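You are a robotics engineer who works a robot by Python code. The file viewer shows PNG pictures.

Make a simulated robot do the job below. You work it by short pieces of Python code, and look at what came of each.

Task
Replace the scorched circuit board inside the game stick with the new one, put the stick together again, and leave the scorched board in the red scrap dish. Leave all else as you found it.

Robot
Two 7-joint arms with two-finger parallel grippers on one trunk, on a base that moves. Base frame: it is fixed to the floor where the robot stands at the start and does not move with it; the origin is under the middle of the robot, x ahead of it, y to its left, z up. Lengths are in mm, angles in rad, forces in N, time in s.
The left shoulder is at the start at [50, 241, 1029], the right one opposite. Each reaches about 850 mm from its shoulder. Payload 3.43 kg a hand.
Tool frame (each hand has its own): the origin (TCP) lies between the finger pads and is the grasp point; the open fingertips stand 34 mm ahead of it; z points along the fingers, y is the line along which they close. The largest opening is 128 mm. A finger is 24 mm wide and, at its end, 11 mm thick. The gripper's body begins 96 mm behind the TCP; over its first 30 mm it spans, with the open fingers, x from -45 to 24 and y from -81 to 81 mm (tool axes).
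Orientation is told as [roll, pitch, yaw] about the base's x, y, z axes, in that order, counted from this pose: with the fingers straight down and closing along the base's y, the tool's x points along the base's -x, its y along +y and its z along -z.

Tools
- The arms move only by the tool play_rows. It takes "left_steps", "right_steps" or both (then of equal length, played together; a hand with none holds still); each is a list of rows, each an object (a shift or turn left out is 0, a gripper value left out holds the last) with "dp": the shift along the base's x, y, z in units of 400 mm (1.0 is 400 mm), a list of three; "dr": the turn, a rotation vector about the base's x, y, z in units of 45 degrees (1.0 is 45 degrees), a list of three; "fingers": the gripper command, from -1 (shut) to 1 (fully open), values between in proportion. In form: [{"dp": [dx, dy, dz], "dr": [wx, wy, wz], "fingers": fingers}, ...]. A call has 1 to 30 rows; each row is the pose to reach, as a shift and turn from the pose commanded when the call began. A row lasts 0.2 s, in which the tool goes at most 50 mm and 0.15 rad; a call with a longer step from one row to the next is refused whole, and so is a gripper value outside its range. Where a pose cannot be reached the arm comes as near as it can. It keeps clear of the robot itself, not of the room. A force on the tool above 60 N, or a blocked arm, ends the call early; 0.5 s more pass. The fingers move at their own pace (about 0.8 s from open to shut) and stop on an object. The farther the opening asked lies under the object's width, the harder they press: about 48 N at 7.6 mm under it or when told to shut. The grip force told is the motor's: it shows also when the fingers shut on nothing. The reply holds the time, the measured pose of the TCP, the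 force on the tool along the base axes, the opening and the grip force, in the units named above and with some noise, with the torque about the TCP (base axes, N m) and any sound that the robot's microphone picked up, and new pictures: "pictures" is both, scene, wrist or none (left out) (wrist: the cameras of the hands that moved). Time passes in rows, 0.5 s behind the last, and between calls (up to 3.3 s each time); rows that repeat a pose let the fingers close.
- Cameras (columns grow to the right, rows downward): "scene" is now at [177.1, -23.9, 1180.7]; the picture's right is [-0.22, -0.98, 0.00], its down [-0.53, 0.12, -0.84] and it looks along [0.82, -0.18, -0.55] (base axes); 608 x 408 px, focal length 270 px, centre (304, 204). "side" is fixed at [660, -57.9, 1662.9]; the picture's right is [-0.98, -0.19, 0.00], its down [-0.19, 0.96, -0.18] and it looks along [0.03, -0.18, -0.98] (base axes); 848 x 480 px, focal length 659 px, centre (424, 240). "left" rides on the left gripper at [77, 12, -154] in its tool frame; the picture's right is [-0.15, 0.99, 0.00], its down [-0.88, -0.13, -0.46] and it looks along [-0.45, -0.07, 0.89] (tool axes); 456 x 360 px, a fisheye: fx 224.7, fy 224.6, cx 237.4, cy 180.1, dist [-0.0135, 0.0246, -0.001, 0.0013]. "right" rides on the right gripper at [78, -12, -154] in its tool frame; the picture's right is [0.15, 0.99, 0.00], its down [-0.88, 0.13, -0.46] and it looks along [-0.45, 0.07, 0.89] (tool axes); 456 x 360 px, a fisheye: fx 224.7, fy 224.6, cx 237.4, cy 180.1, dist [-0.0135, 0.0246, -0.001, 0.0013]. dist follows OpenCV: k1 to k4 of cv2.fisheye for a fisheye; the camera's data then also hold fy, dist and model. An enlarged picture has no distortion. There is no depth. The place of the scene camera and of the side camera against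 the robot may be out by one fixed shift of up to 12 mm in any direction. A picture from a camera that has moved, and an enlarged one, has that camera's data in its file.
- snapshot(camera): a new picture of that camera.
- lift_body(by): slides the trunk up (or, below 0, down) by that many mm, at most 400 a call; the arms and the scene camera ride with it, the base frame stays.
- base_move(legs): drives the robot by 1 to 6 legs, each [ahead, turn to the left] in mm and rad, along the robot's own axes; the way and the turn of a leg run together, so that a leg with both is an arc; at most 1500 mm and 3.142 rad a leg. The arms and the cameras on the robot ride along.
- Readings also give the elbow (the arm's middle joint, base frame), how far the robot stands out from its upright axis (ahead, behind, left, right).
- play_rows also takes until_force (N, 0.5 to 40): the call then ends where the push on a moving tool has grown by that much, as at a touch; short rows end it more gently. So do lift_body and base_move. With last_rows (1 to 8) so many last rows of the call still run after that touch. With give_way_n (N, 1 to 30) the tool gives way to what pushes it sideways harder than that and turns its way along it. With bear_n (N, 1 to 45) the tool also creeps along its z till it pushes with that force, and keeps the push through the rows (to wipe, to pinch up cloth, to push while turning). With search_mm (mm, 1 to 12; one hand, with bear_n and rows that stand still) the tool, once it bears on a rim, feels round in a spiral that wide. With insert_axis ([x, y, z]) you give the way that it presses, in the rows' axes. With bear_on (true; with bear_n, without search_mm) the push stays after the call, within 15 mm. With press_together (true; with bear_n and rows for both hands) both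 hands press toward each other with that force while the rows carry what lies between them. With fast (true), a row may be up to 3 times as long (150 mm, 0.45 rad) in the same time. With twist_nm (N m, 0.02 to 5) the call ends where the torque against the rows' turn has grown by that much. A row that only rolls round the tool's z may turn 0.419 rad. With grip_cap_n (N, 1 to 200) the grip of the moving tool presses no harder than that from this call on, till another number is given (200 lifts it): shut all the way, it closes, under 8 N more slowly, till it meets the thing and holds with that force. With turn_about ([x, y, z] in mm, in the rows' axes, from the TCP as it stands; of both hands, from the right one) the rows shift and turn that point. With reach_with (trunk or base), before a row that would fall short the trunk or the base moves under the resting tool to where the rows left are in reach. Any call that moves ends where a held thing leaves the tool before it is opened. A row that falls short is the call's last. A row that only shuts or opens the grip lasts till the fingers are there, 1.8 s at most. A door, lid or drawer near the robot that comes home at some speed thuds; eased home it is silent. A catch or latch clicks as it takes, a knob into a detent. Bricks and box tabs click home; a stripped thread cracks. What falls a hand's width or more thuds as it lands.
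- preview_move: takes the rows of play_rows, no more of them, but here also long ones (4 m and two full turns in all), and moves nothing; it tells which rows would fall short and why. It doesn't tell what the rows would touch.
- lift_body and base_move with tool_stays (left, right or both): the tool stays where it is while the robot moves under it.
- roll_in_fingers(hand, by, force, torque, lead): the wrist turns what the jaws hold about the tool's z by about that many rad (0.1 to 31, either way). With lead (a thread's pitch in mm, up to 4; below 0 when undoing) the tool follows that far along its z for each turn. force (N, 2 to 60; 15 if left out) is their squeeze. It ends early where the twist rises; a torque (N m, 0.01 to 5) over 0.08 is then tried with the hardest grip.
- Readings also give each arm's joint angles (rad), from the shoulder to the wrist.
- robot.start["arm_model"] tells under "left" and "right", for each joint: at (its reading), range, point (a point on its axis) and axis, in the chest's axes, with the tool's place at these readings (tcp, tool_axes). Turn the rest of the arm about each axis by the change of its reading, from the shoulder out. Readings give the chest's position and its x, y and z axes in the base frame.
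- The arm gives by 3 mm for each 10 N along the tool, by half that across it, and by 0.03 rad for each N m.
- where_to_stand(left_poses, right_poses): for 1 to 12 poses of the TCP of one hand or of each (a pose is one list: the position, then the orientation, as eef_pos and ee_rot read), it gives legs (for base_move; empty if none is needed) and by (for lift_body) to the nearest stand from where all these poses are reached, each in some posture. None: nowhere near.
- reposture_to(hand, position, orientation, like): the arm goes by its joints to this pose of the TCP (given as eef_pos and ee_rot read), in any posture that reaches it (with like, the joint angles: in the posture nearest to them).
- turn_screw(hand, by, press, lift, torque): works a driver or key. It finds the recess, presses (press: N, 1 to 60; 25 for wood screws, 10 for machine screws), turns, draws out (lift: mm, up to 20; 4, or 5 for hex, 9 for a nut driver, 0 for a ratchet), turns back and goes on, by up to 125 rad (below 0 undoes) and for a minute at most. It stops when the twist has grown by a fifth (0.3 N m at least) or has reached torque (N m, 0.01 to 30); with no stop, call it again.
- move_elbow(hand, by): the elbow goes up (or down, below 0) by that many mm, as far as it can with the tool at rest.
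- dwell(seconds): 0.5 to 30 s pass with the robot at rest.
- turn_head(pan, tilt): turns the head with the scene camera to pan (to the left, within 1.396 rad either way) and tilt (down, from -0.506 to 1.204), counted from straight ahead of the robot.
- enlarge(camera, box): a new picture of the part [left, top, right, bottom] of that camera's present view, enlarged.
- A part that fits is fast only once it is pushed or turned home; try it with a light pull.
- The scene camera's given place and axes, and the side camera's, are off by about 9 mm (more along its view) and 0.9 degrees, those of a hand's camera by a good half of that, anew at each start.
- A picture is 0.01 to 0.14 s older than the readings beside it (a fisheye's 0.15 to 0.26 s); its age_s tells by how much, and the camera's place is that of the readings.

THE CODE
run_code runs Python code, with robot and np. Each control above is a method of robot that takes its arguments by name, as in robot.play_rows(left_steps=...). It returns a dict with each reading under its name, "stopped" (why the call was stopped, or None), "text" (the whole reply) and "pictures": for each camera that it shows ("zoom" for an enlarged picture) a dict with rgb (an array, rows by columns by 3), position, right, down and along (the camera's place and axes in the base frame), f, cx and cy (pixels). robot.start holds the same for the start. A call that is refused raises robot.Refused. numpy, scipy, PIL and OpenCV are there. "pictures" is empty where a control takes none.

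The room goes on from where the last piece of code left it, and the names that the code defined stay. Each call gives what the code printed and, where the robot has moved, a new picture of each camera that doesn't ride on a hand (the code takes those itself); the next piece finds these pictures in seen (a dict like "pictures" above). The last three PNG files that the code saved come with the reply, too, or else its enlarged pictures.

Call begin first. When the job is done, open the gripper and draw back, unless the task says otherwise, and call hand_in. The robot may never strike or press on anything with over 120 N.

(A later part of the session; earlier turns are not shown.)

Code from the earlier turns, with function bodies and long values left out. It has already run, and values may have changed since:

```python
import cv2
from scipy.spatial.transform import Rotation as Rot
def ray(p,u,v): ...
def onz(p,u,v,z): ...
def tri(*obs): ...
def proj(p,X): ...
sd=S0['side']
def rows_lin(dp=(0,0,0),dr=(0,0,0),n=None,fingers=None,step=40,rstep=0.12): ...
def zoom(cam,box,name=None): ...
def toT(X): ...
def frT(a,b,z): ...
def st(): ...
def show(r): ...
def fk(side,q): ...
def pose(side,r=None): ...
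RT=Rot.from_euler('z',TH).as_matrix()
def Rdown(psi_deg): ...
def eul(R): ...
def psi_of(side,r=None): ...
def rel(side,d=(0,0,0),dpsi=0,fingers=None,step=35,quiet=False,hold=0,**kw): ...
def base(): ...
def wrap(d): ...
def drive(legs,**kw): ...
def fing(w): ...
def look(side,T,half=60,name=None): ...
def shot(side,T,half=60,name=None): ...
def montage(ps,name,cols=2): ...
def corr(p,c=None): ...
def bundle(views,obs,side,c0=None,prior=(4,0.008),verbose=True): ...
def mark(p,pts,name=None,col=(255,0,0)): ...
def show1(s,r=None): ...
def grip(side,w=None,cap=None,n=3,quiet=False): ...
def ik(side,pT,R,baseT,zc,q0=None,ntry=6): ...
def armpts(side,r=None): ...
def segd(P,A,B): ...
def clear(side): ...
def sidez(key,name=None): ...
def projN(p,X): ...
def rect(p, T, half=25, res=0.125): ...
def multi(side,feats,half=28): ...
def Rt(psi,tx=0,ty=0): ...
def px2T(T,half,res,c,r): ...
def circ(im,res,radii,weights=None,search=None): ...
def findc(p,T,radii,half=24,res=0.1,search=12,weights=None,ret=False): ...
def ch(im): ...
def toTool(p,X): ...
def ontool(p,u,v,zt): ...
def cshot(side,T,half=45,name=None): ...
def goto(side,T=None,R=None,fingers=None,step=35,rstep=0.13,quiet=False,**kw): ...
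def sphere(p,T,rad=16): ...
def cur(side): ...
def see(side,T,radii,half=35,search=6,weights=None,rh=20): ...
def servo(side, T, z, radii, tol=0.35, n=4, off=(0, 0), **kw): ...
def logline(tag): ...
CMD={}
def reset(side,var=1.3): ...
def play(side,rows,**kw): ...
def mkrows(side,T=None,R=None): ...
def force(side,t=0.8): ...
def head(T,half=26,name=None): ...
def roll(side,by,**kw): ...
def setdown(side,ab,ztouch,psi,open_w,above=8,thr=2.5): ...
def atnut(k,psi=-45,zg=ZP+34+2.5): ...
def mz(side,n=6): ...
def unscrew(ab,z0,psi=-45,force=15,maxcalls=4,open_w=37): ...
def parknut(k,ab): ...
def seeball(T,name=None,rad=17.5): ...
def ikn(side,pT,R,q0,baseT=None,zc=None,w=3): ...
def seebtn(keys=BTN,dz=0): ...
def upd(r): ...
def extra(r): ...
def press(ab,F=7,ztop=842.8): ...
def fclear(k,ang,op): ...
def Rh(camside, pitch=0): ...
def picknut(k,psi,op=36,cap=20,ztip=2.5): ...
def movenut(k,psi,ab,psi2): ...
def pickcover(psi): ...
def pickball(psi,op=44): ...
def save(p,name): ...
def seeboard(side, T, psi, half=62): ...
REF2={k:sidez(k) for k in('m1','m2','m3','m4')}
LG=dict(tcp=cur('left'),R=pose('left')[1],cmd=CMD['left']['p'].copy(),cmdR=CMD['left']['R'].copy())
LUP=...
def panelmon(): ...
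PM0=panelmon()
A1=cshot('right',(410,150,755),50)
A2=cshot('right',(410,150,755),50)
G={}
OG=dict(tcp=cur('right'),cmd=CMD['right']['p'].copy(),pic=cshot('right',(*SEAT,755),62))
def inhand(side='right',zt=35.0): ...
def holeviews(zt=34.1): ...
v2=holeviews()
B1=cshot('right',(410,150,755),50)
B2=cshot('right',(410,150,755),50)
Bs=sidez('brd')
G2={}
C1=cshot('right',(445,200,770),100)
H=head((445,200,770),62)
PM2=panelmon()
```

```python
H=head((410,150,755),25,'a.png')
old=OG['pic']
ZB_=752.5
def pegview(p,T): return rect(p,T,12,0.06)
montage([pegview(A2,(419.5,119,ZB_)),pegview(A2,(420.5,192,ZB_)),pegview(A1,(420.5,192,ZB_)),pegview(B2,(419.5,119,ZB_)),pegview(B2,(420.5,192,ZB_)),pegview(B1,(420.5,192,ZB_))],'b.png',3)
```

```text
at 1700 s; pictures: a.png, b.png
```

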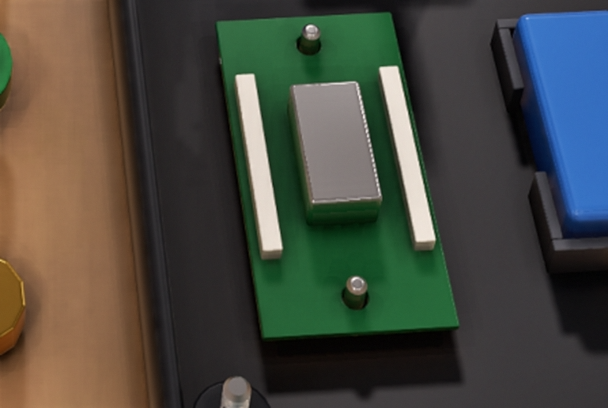

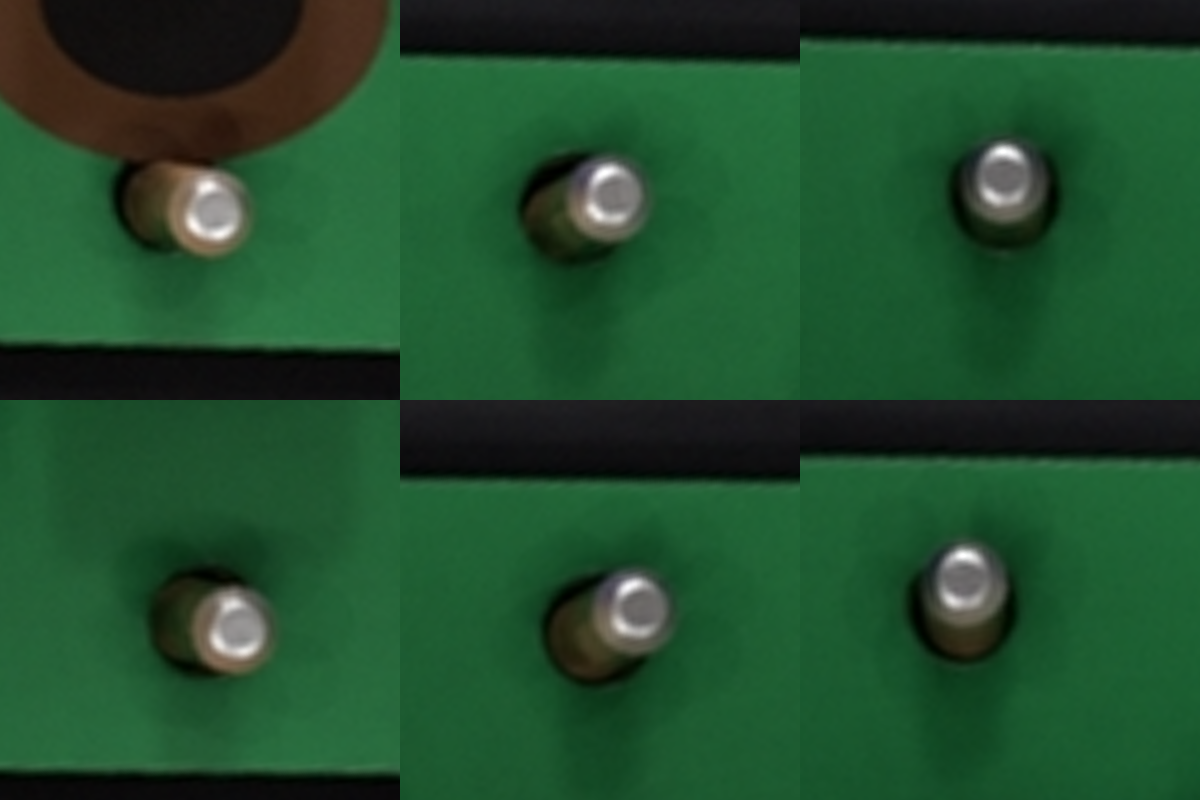

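```python
a,b,h=base(); d=np.array([a-443,b+489]); ang=np.degrees(np.arctan2(d[1],d[0]))
drive([(0,ang-h),(-np.linalg.norm(d),0),(0,108-ang)]); reset('left'); reset('right')
r=upd(robot.turn_head(pan=-0.2,tilt=0.65))
CASE={k:sidez(k) for k in('m1','m2','m3','m4')}
print(LUP['cmd'],LUP['tcp'],LG['cmd'],LG['tcp']); show1('left'); clear('left')
print(Rot.from_matrix(RT.T@CMD['left']['R']@Rh(-1).T@RT).as_rotvec(),Rot.from_matrix(RT.T@LUP['R']@Rh(-1).T@RT).as_rotvec(),Rot.from_matrix(RT.T@LG['R']@Rh(-1).T@RT).as_rotvec())
montage([cv2.resize(np.asarray(CASE[k]['rgb']),(636,360)) for k in('m1','m2','m4','m3')],'a.png',2)
```

```text
t 1704.8 stop None | base T [ 439. -492.] head 107.7 chest z 1126.6
  left T [ -42.   -19.9 1078.9] rot [1.578, -0.007, -0.041] F [0.4, -0.6, -3.9] M [-0.39, 0.39, 0.03] w 5.9 g 48.5
  right T [ 855.6 -163.5 1058.6] rot [0.002, -0.005, 1.147] F [0.3, 0.3, -0.6] M [0.02, 0.02, 0.0] w 90.1 g 0.1

[351.958  87.685 851.852] [351.414  88.024 852.1  ] [352.062  87.834 793.938] [352.34   87.502 792.9  ]
left T [ -41.   -19.3 1077.8] rp [1.577, -0.01] psi 17.1 F [ 0.6  0.6 -3.9] M [-0.48  0.2   0.  ] w 5.9 g 47.7  
left axis distance to sheet: upper 621.0 fore 396.0 hand 285.0 elbow [-110. -512. 1068.] q [0.923, 1.26, -1.021, 2.171, -0.164, -0.841, -0.044]
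[ 0.008 -0.006  0.298] [ 0.006 -0.004 -0.012] [ 0.    -0.    -0.011]
at 1706 s; pictures: scene, side, a.png
```

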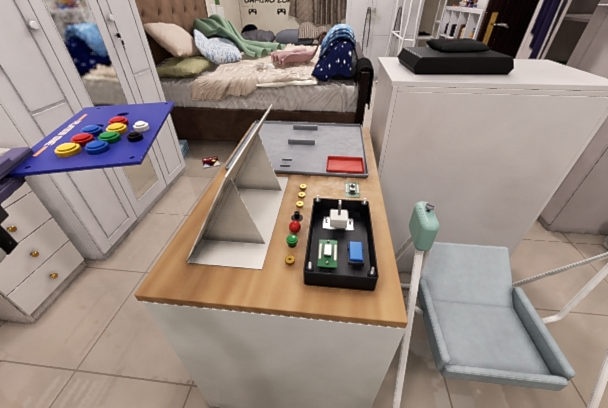

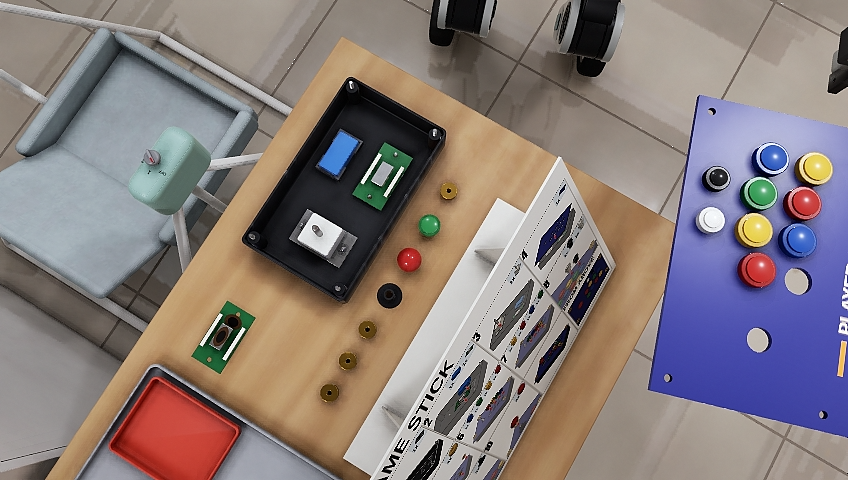

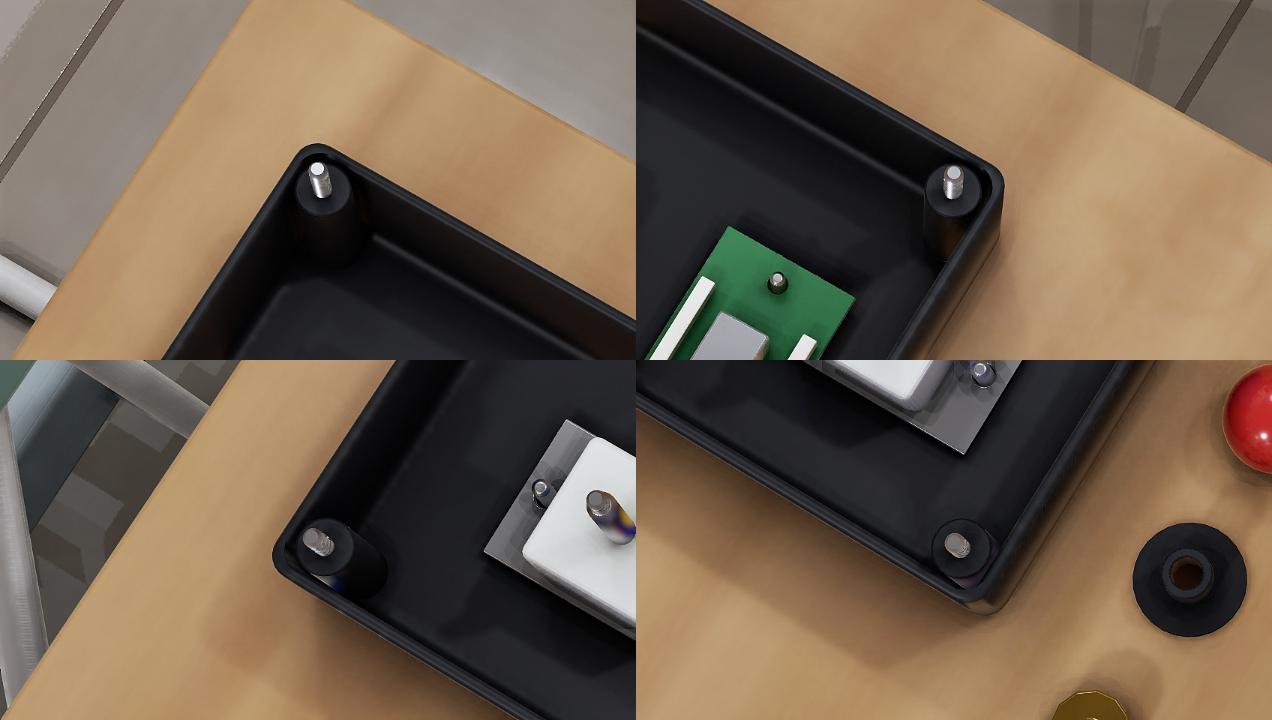

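```python
STUD={k:toT(onz(CASE[k],*uv,806.3)) for k,uv in dict(m1=(317.5/0.75,169/0.75),m2=((954-636)/0.75,172/0.75),m4=(313/0.75,(538-360)/0.75),m3=((955-636)/0.75,(544-360)/0.75)).items()}
ims=[]
for k in STUD:
    X,s,im=findc(CASE[k],STUD[k],(2.0,),half=8,res=0.05,search=1.2); print(k,STUD[k].round(2),X.round(2),round(s,2)); STUD[k]=X; ims.append(im)
RL=LUP['cmdR']
goto('left',(340,60,1085),RL,step=15); clear('left')
goto('left',(351,80,960),RL,step=15,quiet=True)
goto('left',(352,87.7,870),RL,step=10,quiet=True)
goto('left',(352,87.7,845),RL,step=5); clear('left')
def holes(ztop,show=True):
    upd(robot.dwell(seconds=0.5)); out={}; ims=[]
    for k in ('m1','m2','m4','m3'):
        T=np.array([*STUD[k][:2],ztop]); u,v=proj(sd,frT(*T)); p=zoom('side',[u-71,v-40,u+71,v+40])
        X,s,im=findc(p,T,(3.6,),half=10,res=0.06,search=5); out[k]=X[:2]-STUD[k][:2]; ims.append(im)
    c_=np.mean([STUD[k][:2] for k in out],0); A=[];b_=[]
    for k in out:
        d=STUD[k][:2]-c_; A+=[[1,0,-d[1]],[0,1,d[0]]]; b_+=list(out[k])
    x=np.linalg.lstsq(np.array(A),np.array(b_),rcond=None)[0]
    if show: print({k:v.round(1) for k,v in out.items()},'shift',x[:2].round(2),'turn deg',np.degrees(x[2]).round(3))
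    return x,ims
x,ims2=holes(cur('left')[2]+3.2)
montage(ims+ims2,'a.png',4)
```

```text
m1 [516.83  70.41 806.3 ] [517.1   70.24 806.3 ] 0.7
m2 [381.96  70.73 806.3 ] [382.04  70.86 806.3 ] 0.7
m4 [517.48 320.56 806.3 ] [518.61 320.38 806.3 ] 0.36
m3 [382.46 321.33 806.3 ] [383.53 321.85 806.3 ] 0.32
left T [ 341.3   60.1 1084.3] rp [1.578, -0.01] psi -0.8 F [ 0.  -0.1 -3.5] M [-0.43  0.32  0.02] w 5.9 g 48.4  
left axis distance to sheet: upper 382.0 fore 301.0 hand 144.0 elbow [  63. -264.  994.] q [1.115, 0.218, -1.29, 1.979, -0.281, -1.325, -0.321]
left T [350.1  87.5 845. ] rp [1.573, -0.006] psi -0.8 F [-0.1  0.5 -4.1] M [-0.41  0.39  0.  ] w 5.9 g 47.9  
left axis distance to sheet: upper 411.0 fore 309.0 hand 195.0 elbow [ 104. -312.  908.] q [0.789, 0.145, -1.527, 1.431, -0.871, -1.023, 0.206]
{'m1': array([-1.9,  0. ]), 'm2': array([-1.9,  0.7]), 'm4': array([-1.,  0.]), 'm3': array([-1.1, -0.4])} shift [-1.46  0.09] turn deg -0.161
at 1720 s; pictures: scene, side, a.png
```

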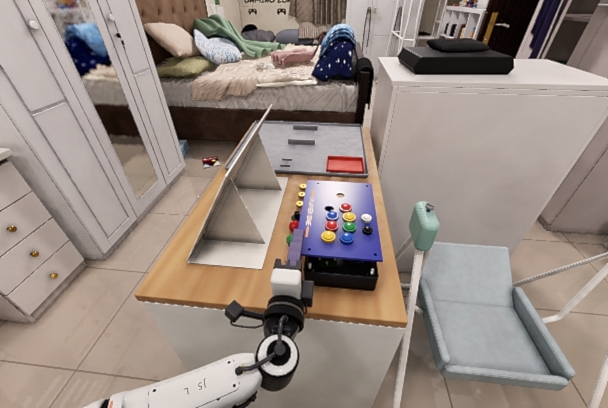

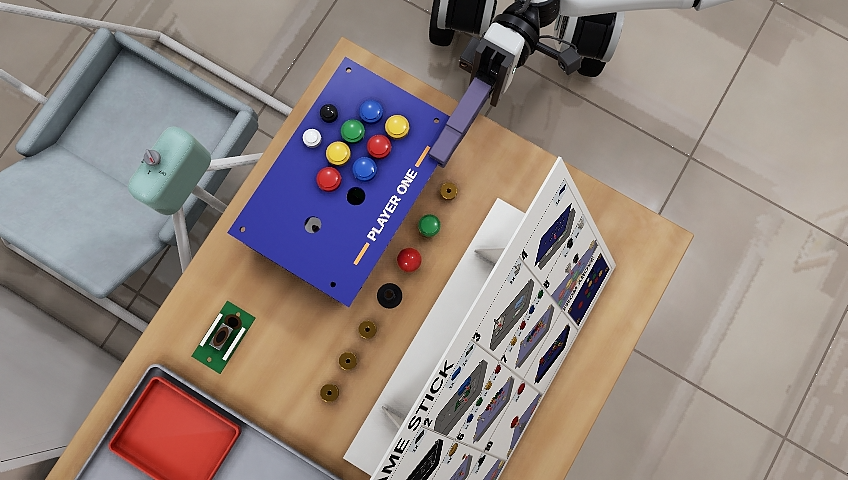

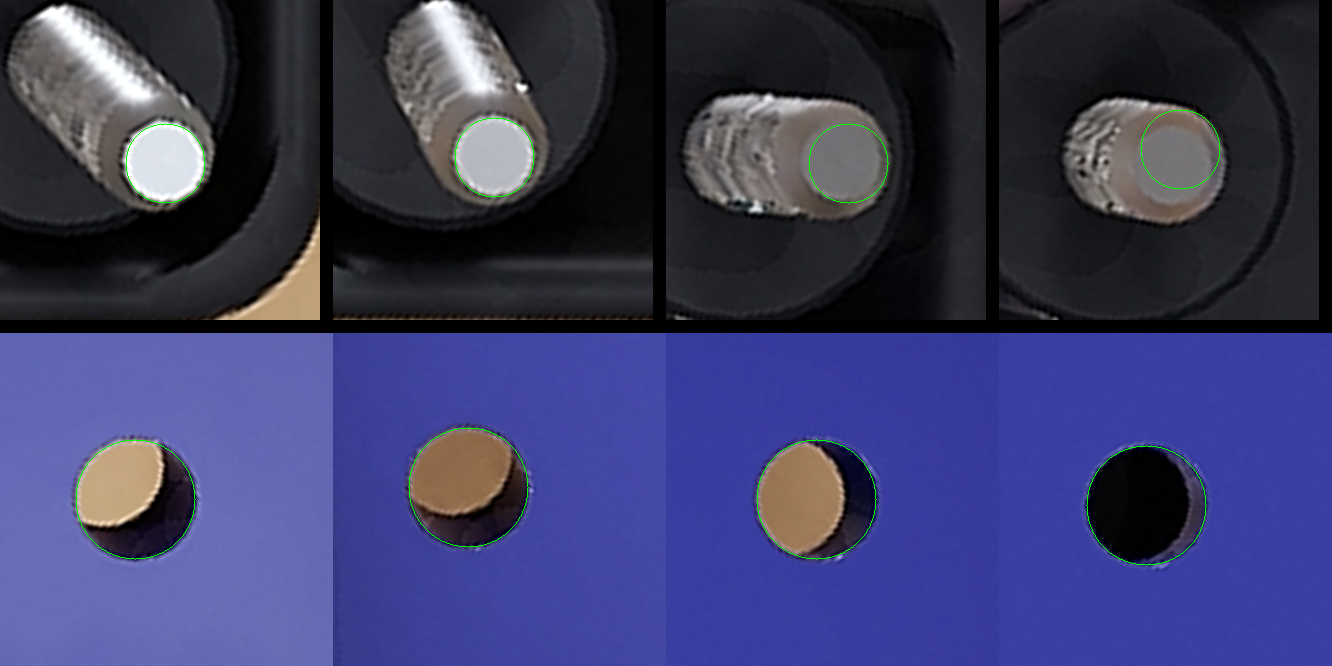

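```python
STUD['m3']=STUD['m3']+[-0.1,-0.8,0]; STUD['m4']=STUD['m4']+[-0.2,0,0]
r=rel('left',(0.3,0,-32),step=2,until_force=2.5)
x,ims2=holes(cur('left')[2]+3.2); show1('left'); print(CMD['left']['p'])
H=head((445,150,790),55)
montage(ims2,'a.png',4); save(H,'b.png')
```

```text
left T [352.7  89.1 812.1] rp [1.575, -0.006] psi -0.8 F [-0.2 -0.4 -3.9] M [-0.4   0.36  0.06] w 5.9 g 47.9  
{'m1': array([ 1.6, -0.2]), 'm2': array([1.4, 0.5]), 'm4': array([2.8, 0.1]), 'm3': array([2.3, 0.5])} shift [2.03 0.23] turn deg -0.246
left T [352.8  89.  812.3] rp [1.573, -0.006] psi -0.8 F [ 0.  -0.6 -4.3] M [-0.43  0.34 -0.04] w 5.9 g 48.4  
[352.443  88.18  812.696]
at 1724 s; pictures: scene, side, a.png, b.png
```

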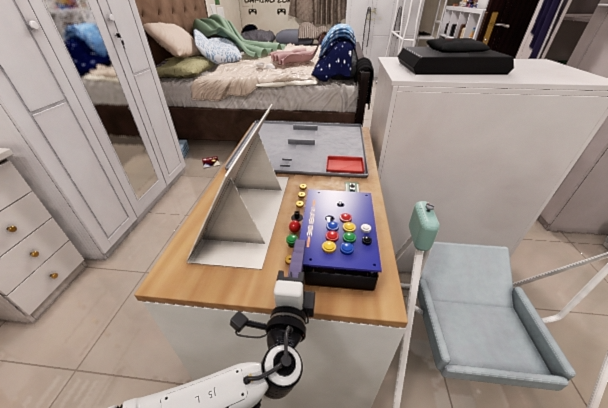

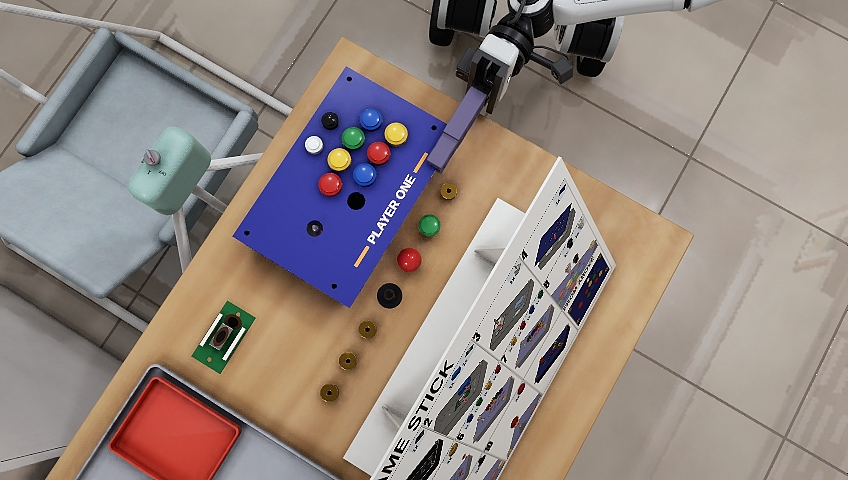

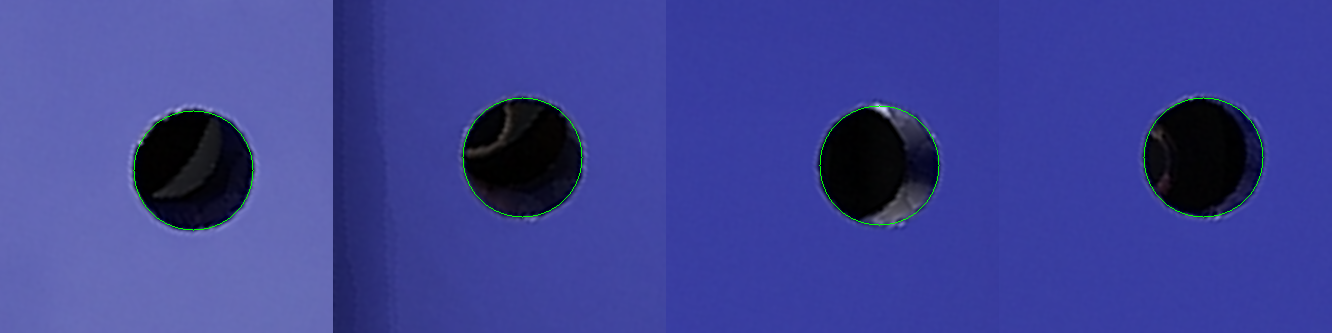

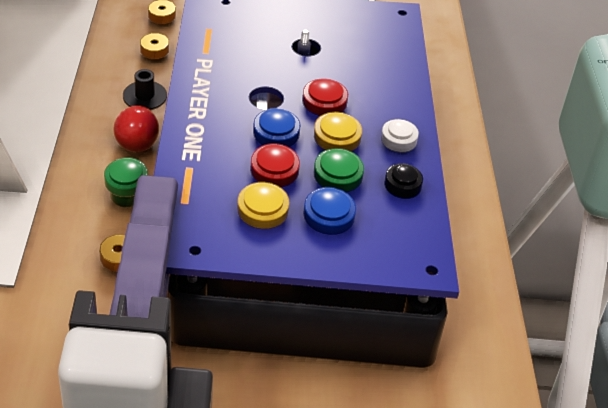

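```python
print(cur('left'), CMD['left']['p'], force('left'))
for i in range(2):
    x,ims=holes(cur('left')[2]+3.2)
montage(ims,'holes.png',4)
print(STUD)
save(robot.snapshot(camera='side')['pictures']['side'],'side.png')
```

```text
[352.757  89.027 812.3  ] [352.443  88.18  812.696] (array([ 0.6, -0.3, -3.3]), array([-0.375,  0.313, -0.02 ]))
{'m1': array([ 1.4, -0.1]), 'm2': array([1.3, 0.6]), 'm4': array([2.5, 0.1]), 'm3': array([2. , 0.6])} shift [1.82 0.3 ] turn deg -0.222
{'m1': array([ 1.5, -0.1]), 'm2': array([1.3, 0.6]), 'm4': array([2.6, 0.1]), 'm3': array([2.1, 0.5])} shift [1.86 0.29] turn deg -0.225
{'m1': array([517.101,  70.238, 806.3  ]), 'm2': array([382.036,  70.858, 806.3  ]), 'm4': array([518.405, 320.384, 806.3  ]), 'm3': array([383.435, 321.051, 806.3  ])}
at 1726 s; pictures: scene, side, holes.png, side.png
```

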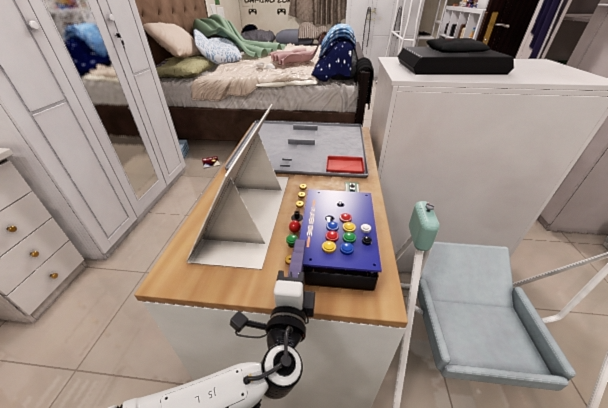

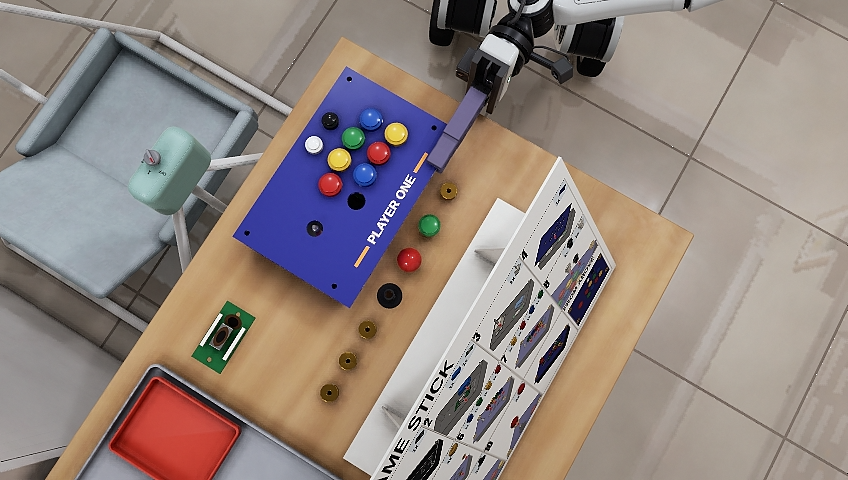

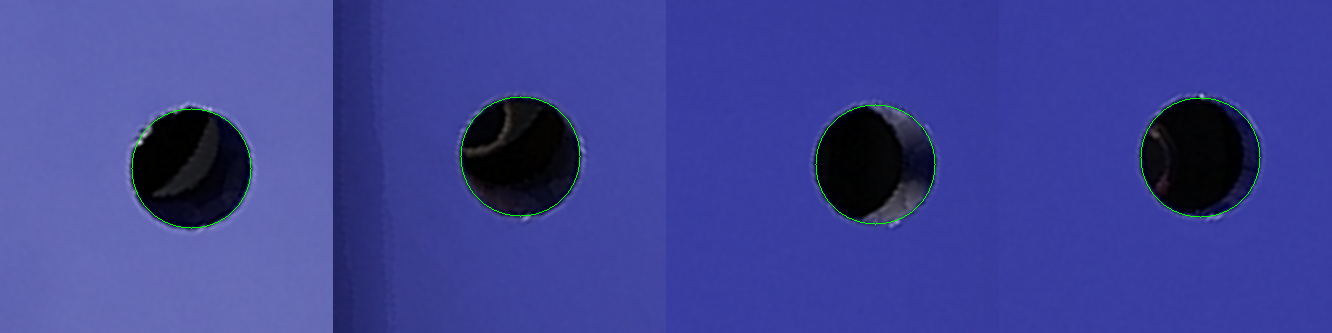

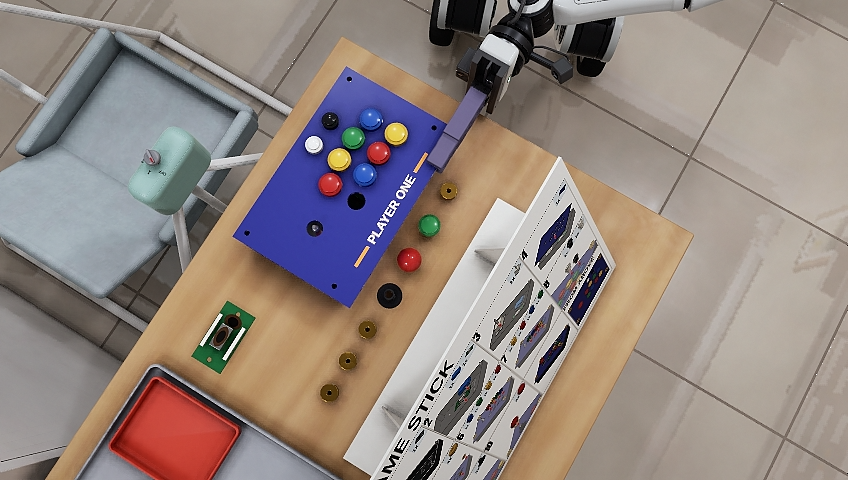

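```python
rel('left',(-1.4,-0.6,0),dpsi=0.22,hold=2)
x,ims=holes(cur('left')[2]+3.2); print(cur('left'),force('left'))
montage(ims,'holes.png',4)
```

```text
left T [354.   87.5 812.3] rp [1.571, -0.003] psi -0.4 F [ 0.   1.1 -4.4] M [-0.41  0.36 -0.04] w 5.9 g 47.6  
{'m1': array([-0.3,  0.7]), 'm2': array([-0.2,  0.1]), 'm4': array([-1.6,  0.6]), 'm3': array([-1.6, -0.1])} shift [-0.93  0.32] turn deg 0.294
[354.049  87.467 812.3  ] (array([ 0.1,  0.3, -4. ]), array([-0.432,  0.325,  0.01 ]))
at 1728 s; pictures: scene, side, holes.png
```

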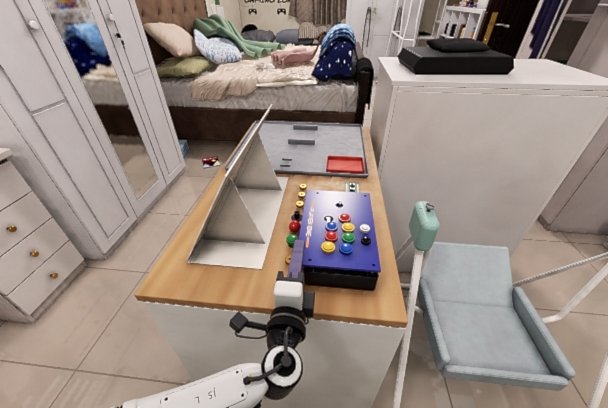

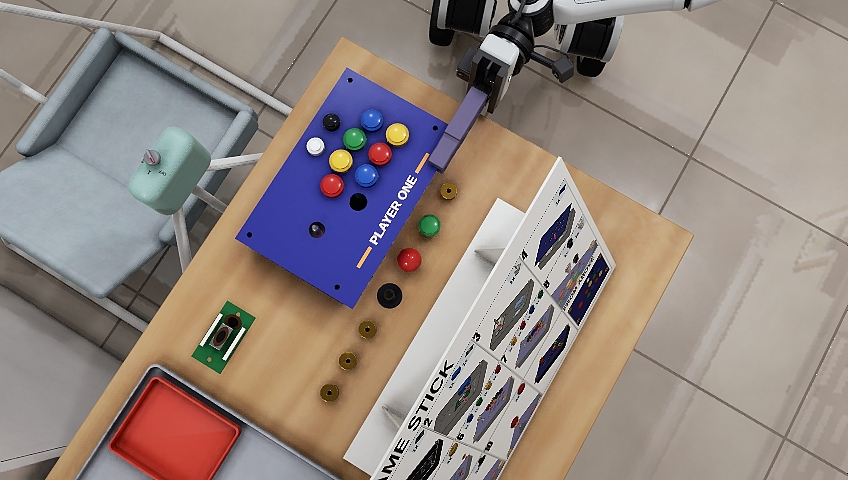

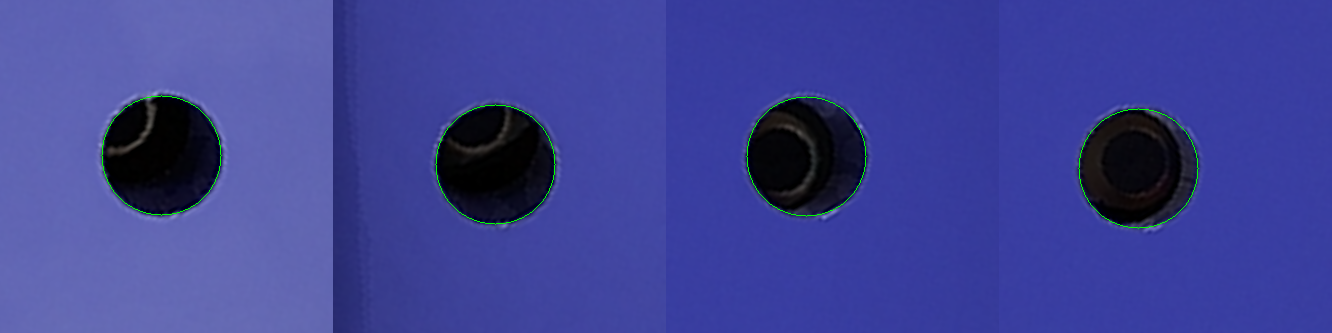

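```python
rel('left',(0.3,-0.1,-1.0),dpsi=-0.15,hold=2)
x,ims=holes(cur('left')[2]+3.2)
if np.linalg.norm(x[:2])<1.0 and abs(np.degrees(x[2]))<0.3:
    r=rel('left',(0,0,-8),step=0.8,until_force=2.5)
    print(r['stopped'],cur('left'),force('left'))
    x,ims2=holes(cur('left')[2]+3.2); ims+=ims2
montage(ims,'holes.png',4)
```

```text
left T [352.7  87.8 811.5] rp [1.571, -0.003] psi -0.4 F [-0.5 -0.1 -3.3] M [-0.39  0.35 -0.01] w 5.9 g 48.0  
{'m1': array([-0.2,  0.9]), 'm2': array([-0.2,  0.4]), 'm4': array([-1.5,  0.9]), 'm3': array([-1.6,  0.2])} shift [-0.87  0.58] turn deg 0.294
at 1729 s; pictures: scene, side, holes.png
```

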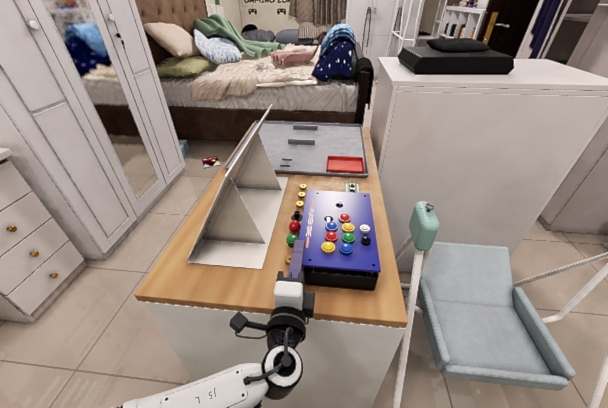

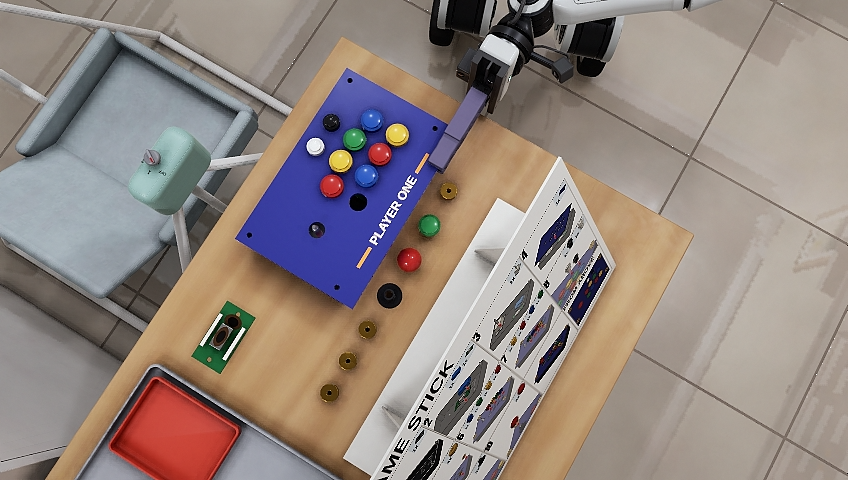

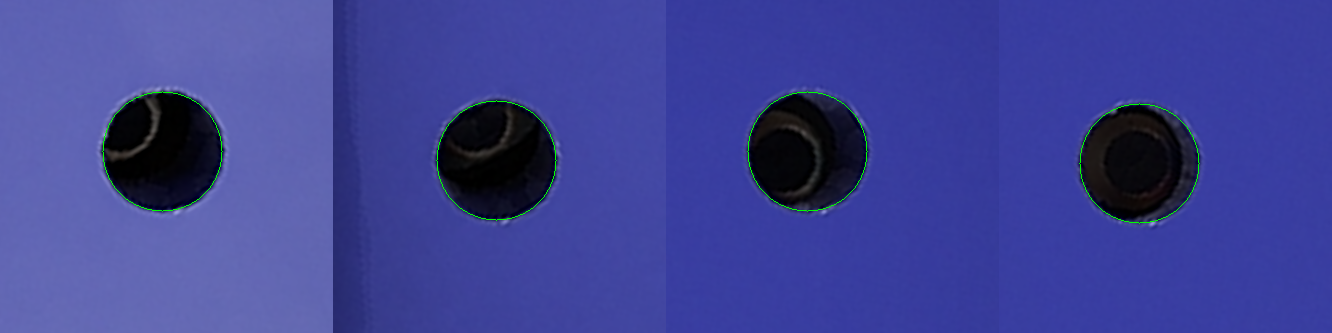

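```python
rel('left',(0.2,-0.5,-1.0),dpsi=-0.15,hold=2)
x,ims=holes(cur('left')[2]+3.2)
if np.linalg.norm(x[:2])<0.9 and abs(np.degrees(x[2]))<0.25:
    r=rel('left',(0,0,-8),step=0.8,until_force=2.5)
    print(r['stopped'],cur('left'),force('left'))
    x,ims2=holes(cur('left')[2]+3.2); ims+=ims2
montage(ims,'holes.png',4)
```

```text
left T [351.4  88.3 811.1] rp [1.571, -0.003] psi -0.4 F [ 0.2 -0.3 -3.6] M [-0.4   0.33 -0.01] w 5.9 g 48.6  
{'m1': array([-1.2,  0.2]), 'm2': array([-1.1, -0.4]), 'm4': array([-2.5,  0.1]), 'm3': array([-2.5, -0.6])} shift [-1.82 -0.17] turn deg 0.3
at 1731 s; pictures: scene, side, holes.png
```

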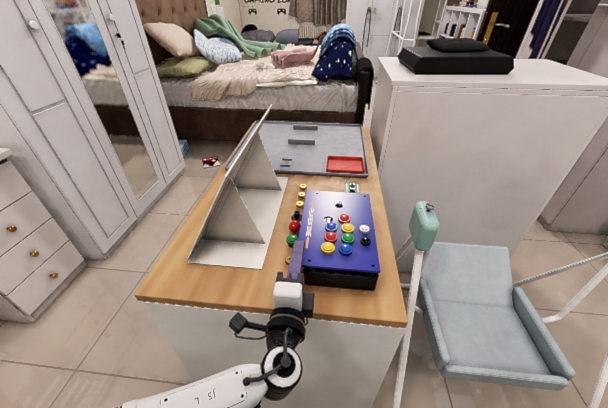

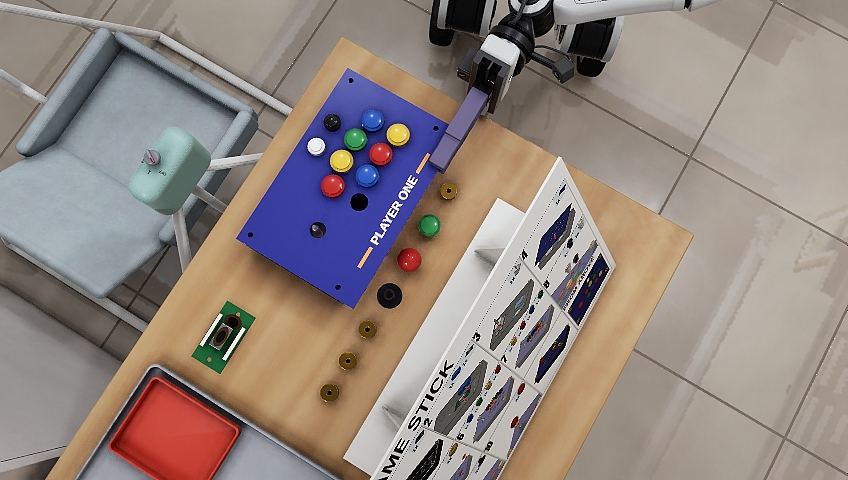

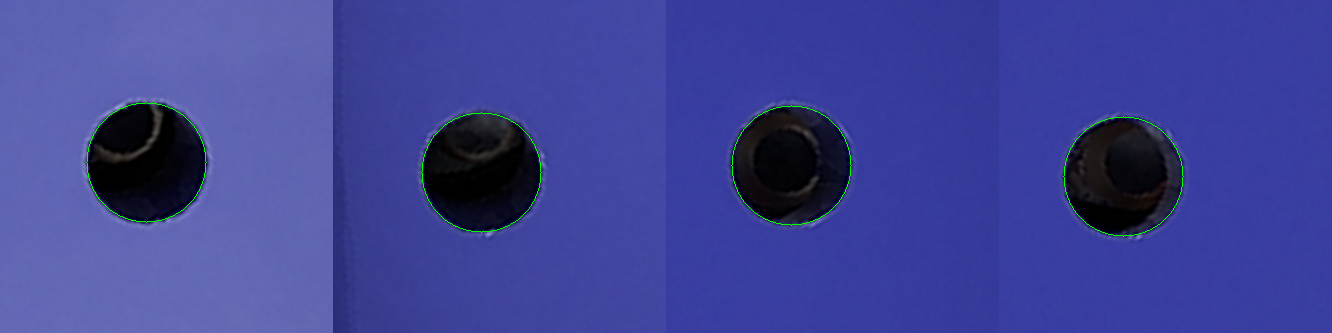

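```python
for it in range(3):
    rel('left',(-x[0]*0.7,-x[1]*0.7,0),dpsi=0,hold=2)
    x,ims=holes(cur('left')[2]+3.2)
    if np.linalg.norm(x[:2])<0.7: break
if np.linalg.norm(x[:2])<0.9 and abs(np.degrees(x[2]))<0.35:
    r=rel('left',(0,0,-8),step=0.8,until_force=2.5)
    print(r['stopped'],cur('left'),force('left'))
    x,ims2=holes(cur('left')[2]+3.2); ims+=ims2
montage(ims,'holes.png',4)
```

```text
left T [352.3  86.1 812.7] rp [1.571, -0.006] psi -0.7 F [-0.2 -0.6 -3.7] M [-0.39  0.33  0.  ] w 5.9 g 48.0  
{'m1': array([-0.4, -0.1]), 'm2': array([-0.2,  0.2]), 'm4': array([ 0.1, -0.5]), 'm3': array([ 0.1, -0.3])} shift [-0.11 -0.17] turn deg -0.085
left T [354.   87.5 802. ] rp [1.572, -0.006] psi -0.6 F [ 1.1  1.4 -4.1] M [-0.35  0.34  0.51] w 5.9 g 48.1  
None [354.049  87.467 802.   ] (array([-1.4,  0.5, -4.5]), array([-0.379,  0.354,  0.   ]))
{'m1': array([ 0.4, -0.8]), 'm2': array([ 0.4, -0.6]), 'm4': array([ 0.7, -0.7]), 'm3': array([ 0.4, -0.6])} shift [ 0.46 -0.69] turn deg -0.044
at 1736 s; pictures: scene, side, holes.png
```

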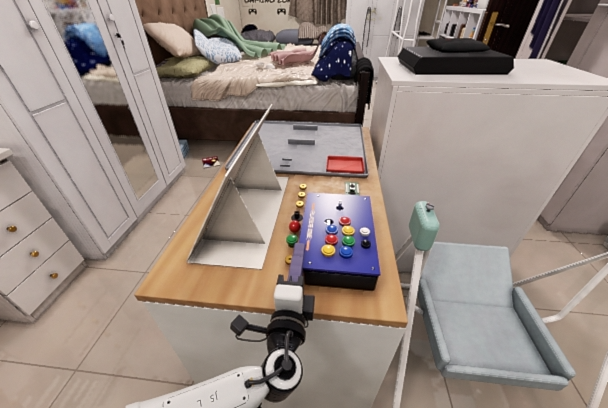

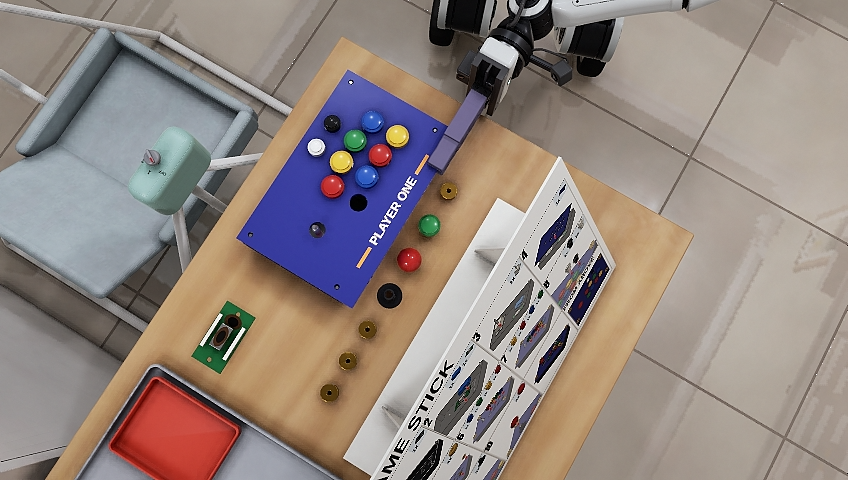

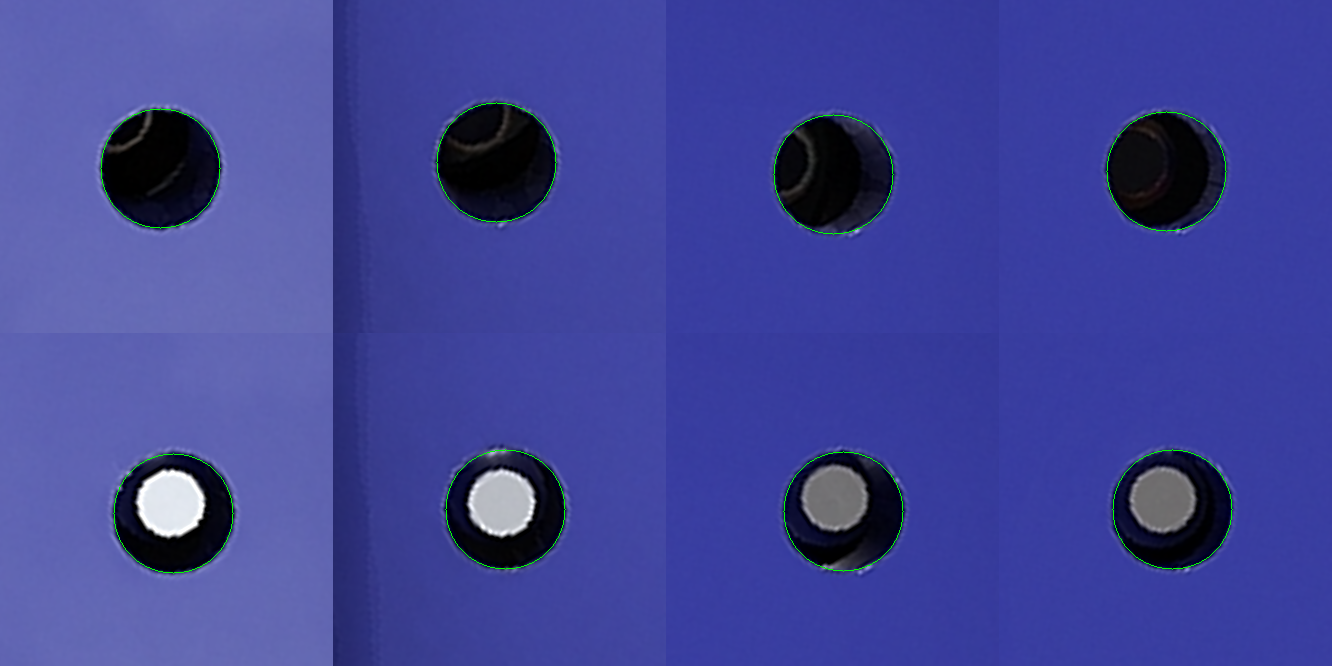

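```python
r=rel('left',(-0.3,0.3,-10.5),step=0.8,until_force=4.5)
print(r['stopped'],cur('left'),CMD['left']['p'],force('left'))
x,ims=holes(796.3)
montage(ims,'holes.png',4)
sd=robot.snapshot(camera='scene')['pictures']['scene']
p=zoom('scene',[280,175,400,300],'z.png')
```

```text
left T [353.   87.7 791.9] rp [1.571, -0.006] psi -0.7 F [ 0.7 -0.8 -2.3] M [-0.46  0.31  0.  ] w 5.9 g 48.2  
None [353.     87.734 791.9  ] [352.677  87.546 792.482] (array([ 2. , -0. , -1.3]), array([-0.46 ,  0.283,  0.   ]))
{'m1': array([-0.7, -0.7]), 'm2': array([-0.8, -0.2]), 'm4': array([ 1.4, -0.2]), 'm3': array([-0.3, -0.2])} shift [-0.09 -0.32] turn deg -0.254
at 1741 s; pictures: scene, side, holes.png, z.png
```

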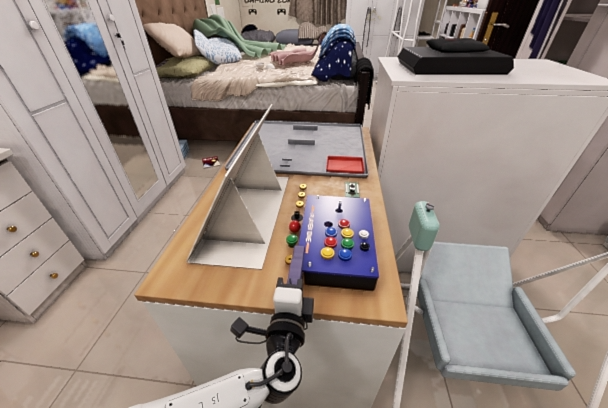

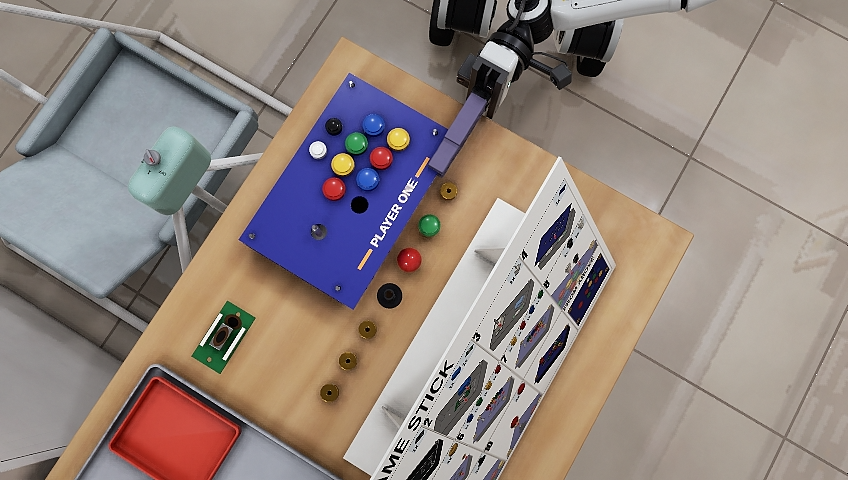

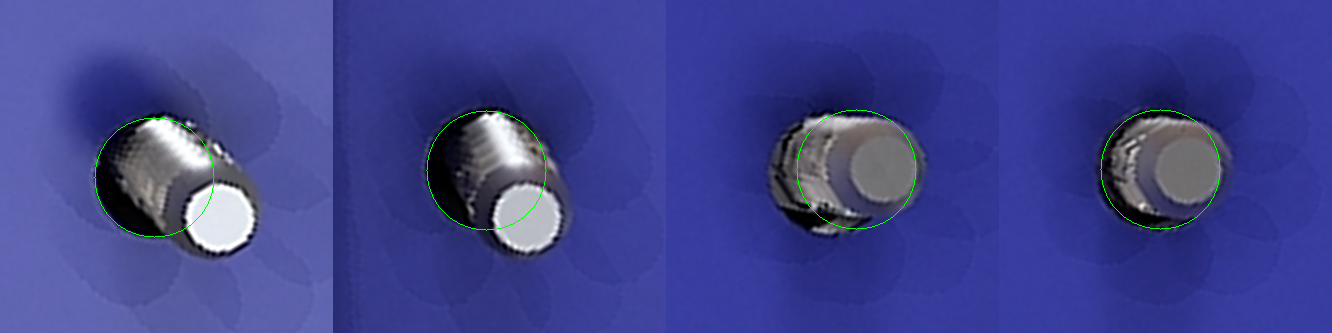

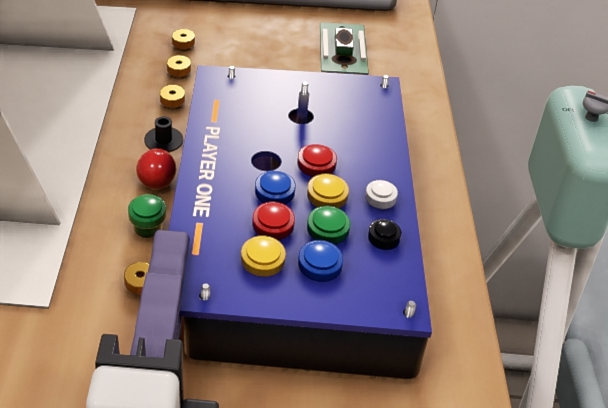

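```python
grip('left',20); print(force('left'))
r=rel('left',(-1.5,0,0.5),hold=1)
r=rel('left',(0,-78,0),step=6,until_force=6)
print(r['stopped'],cur('left'))
x,ims=holes(796.3)
montage(ims,'holes.png',4)
p=zoom('scene',[280,175,400,300],'z.png')
```

```text
left T [353.   87.  791.7] rp [1.571, -0.006] psi -0.7 F [0.6 0.4 0.3] M [ 0.01  0.01 -0.01] w 20.1 g 0.0  
(array([-0.7, -0. ,  0.4]), array([0.034, 0.023, 0.   ]))
left T [350.1  87.2 791.8] rp [1.569, -0.006] psi -0.7 F [-0.6  0.1 -0.1] M [ 0.    0.02 -0.03] w 20.1 g 0.0  
left T [351.2   9.  793.9] rp [1.571, -0.006] psi -0.8 F [ 0.6 -0.5 -0.4] M [-0.    0.01  0.03] w 20.1 g 0.0  
None [351.165   8.952 793.9  ]
{'m1': array([-10.,  10.]), 'm2': array([-10.,  10.]), 'm4': array([-10.,  10.]), 'm3': array([-10.,  10.])} shift [-9.96  9.96] turn deg -0.0
at 1748 s; pictures: scene, side, holes.png, z.png
```

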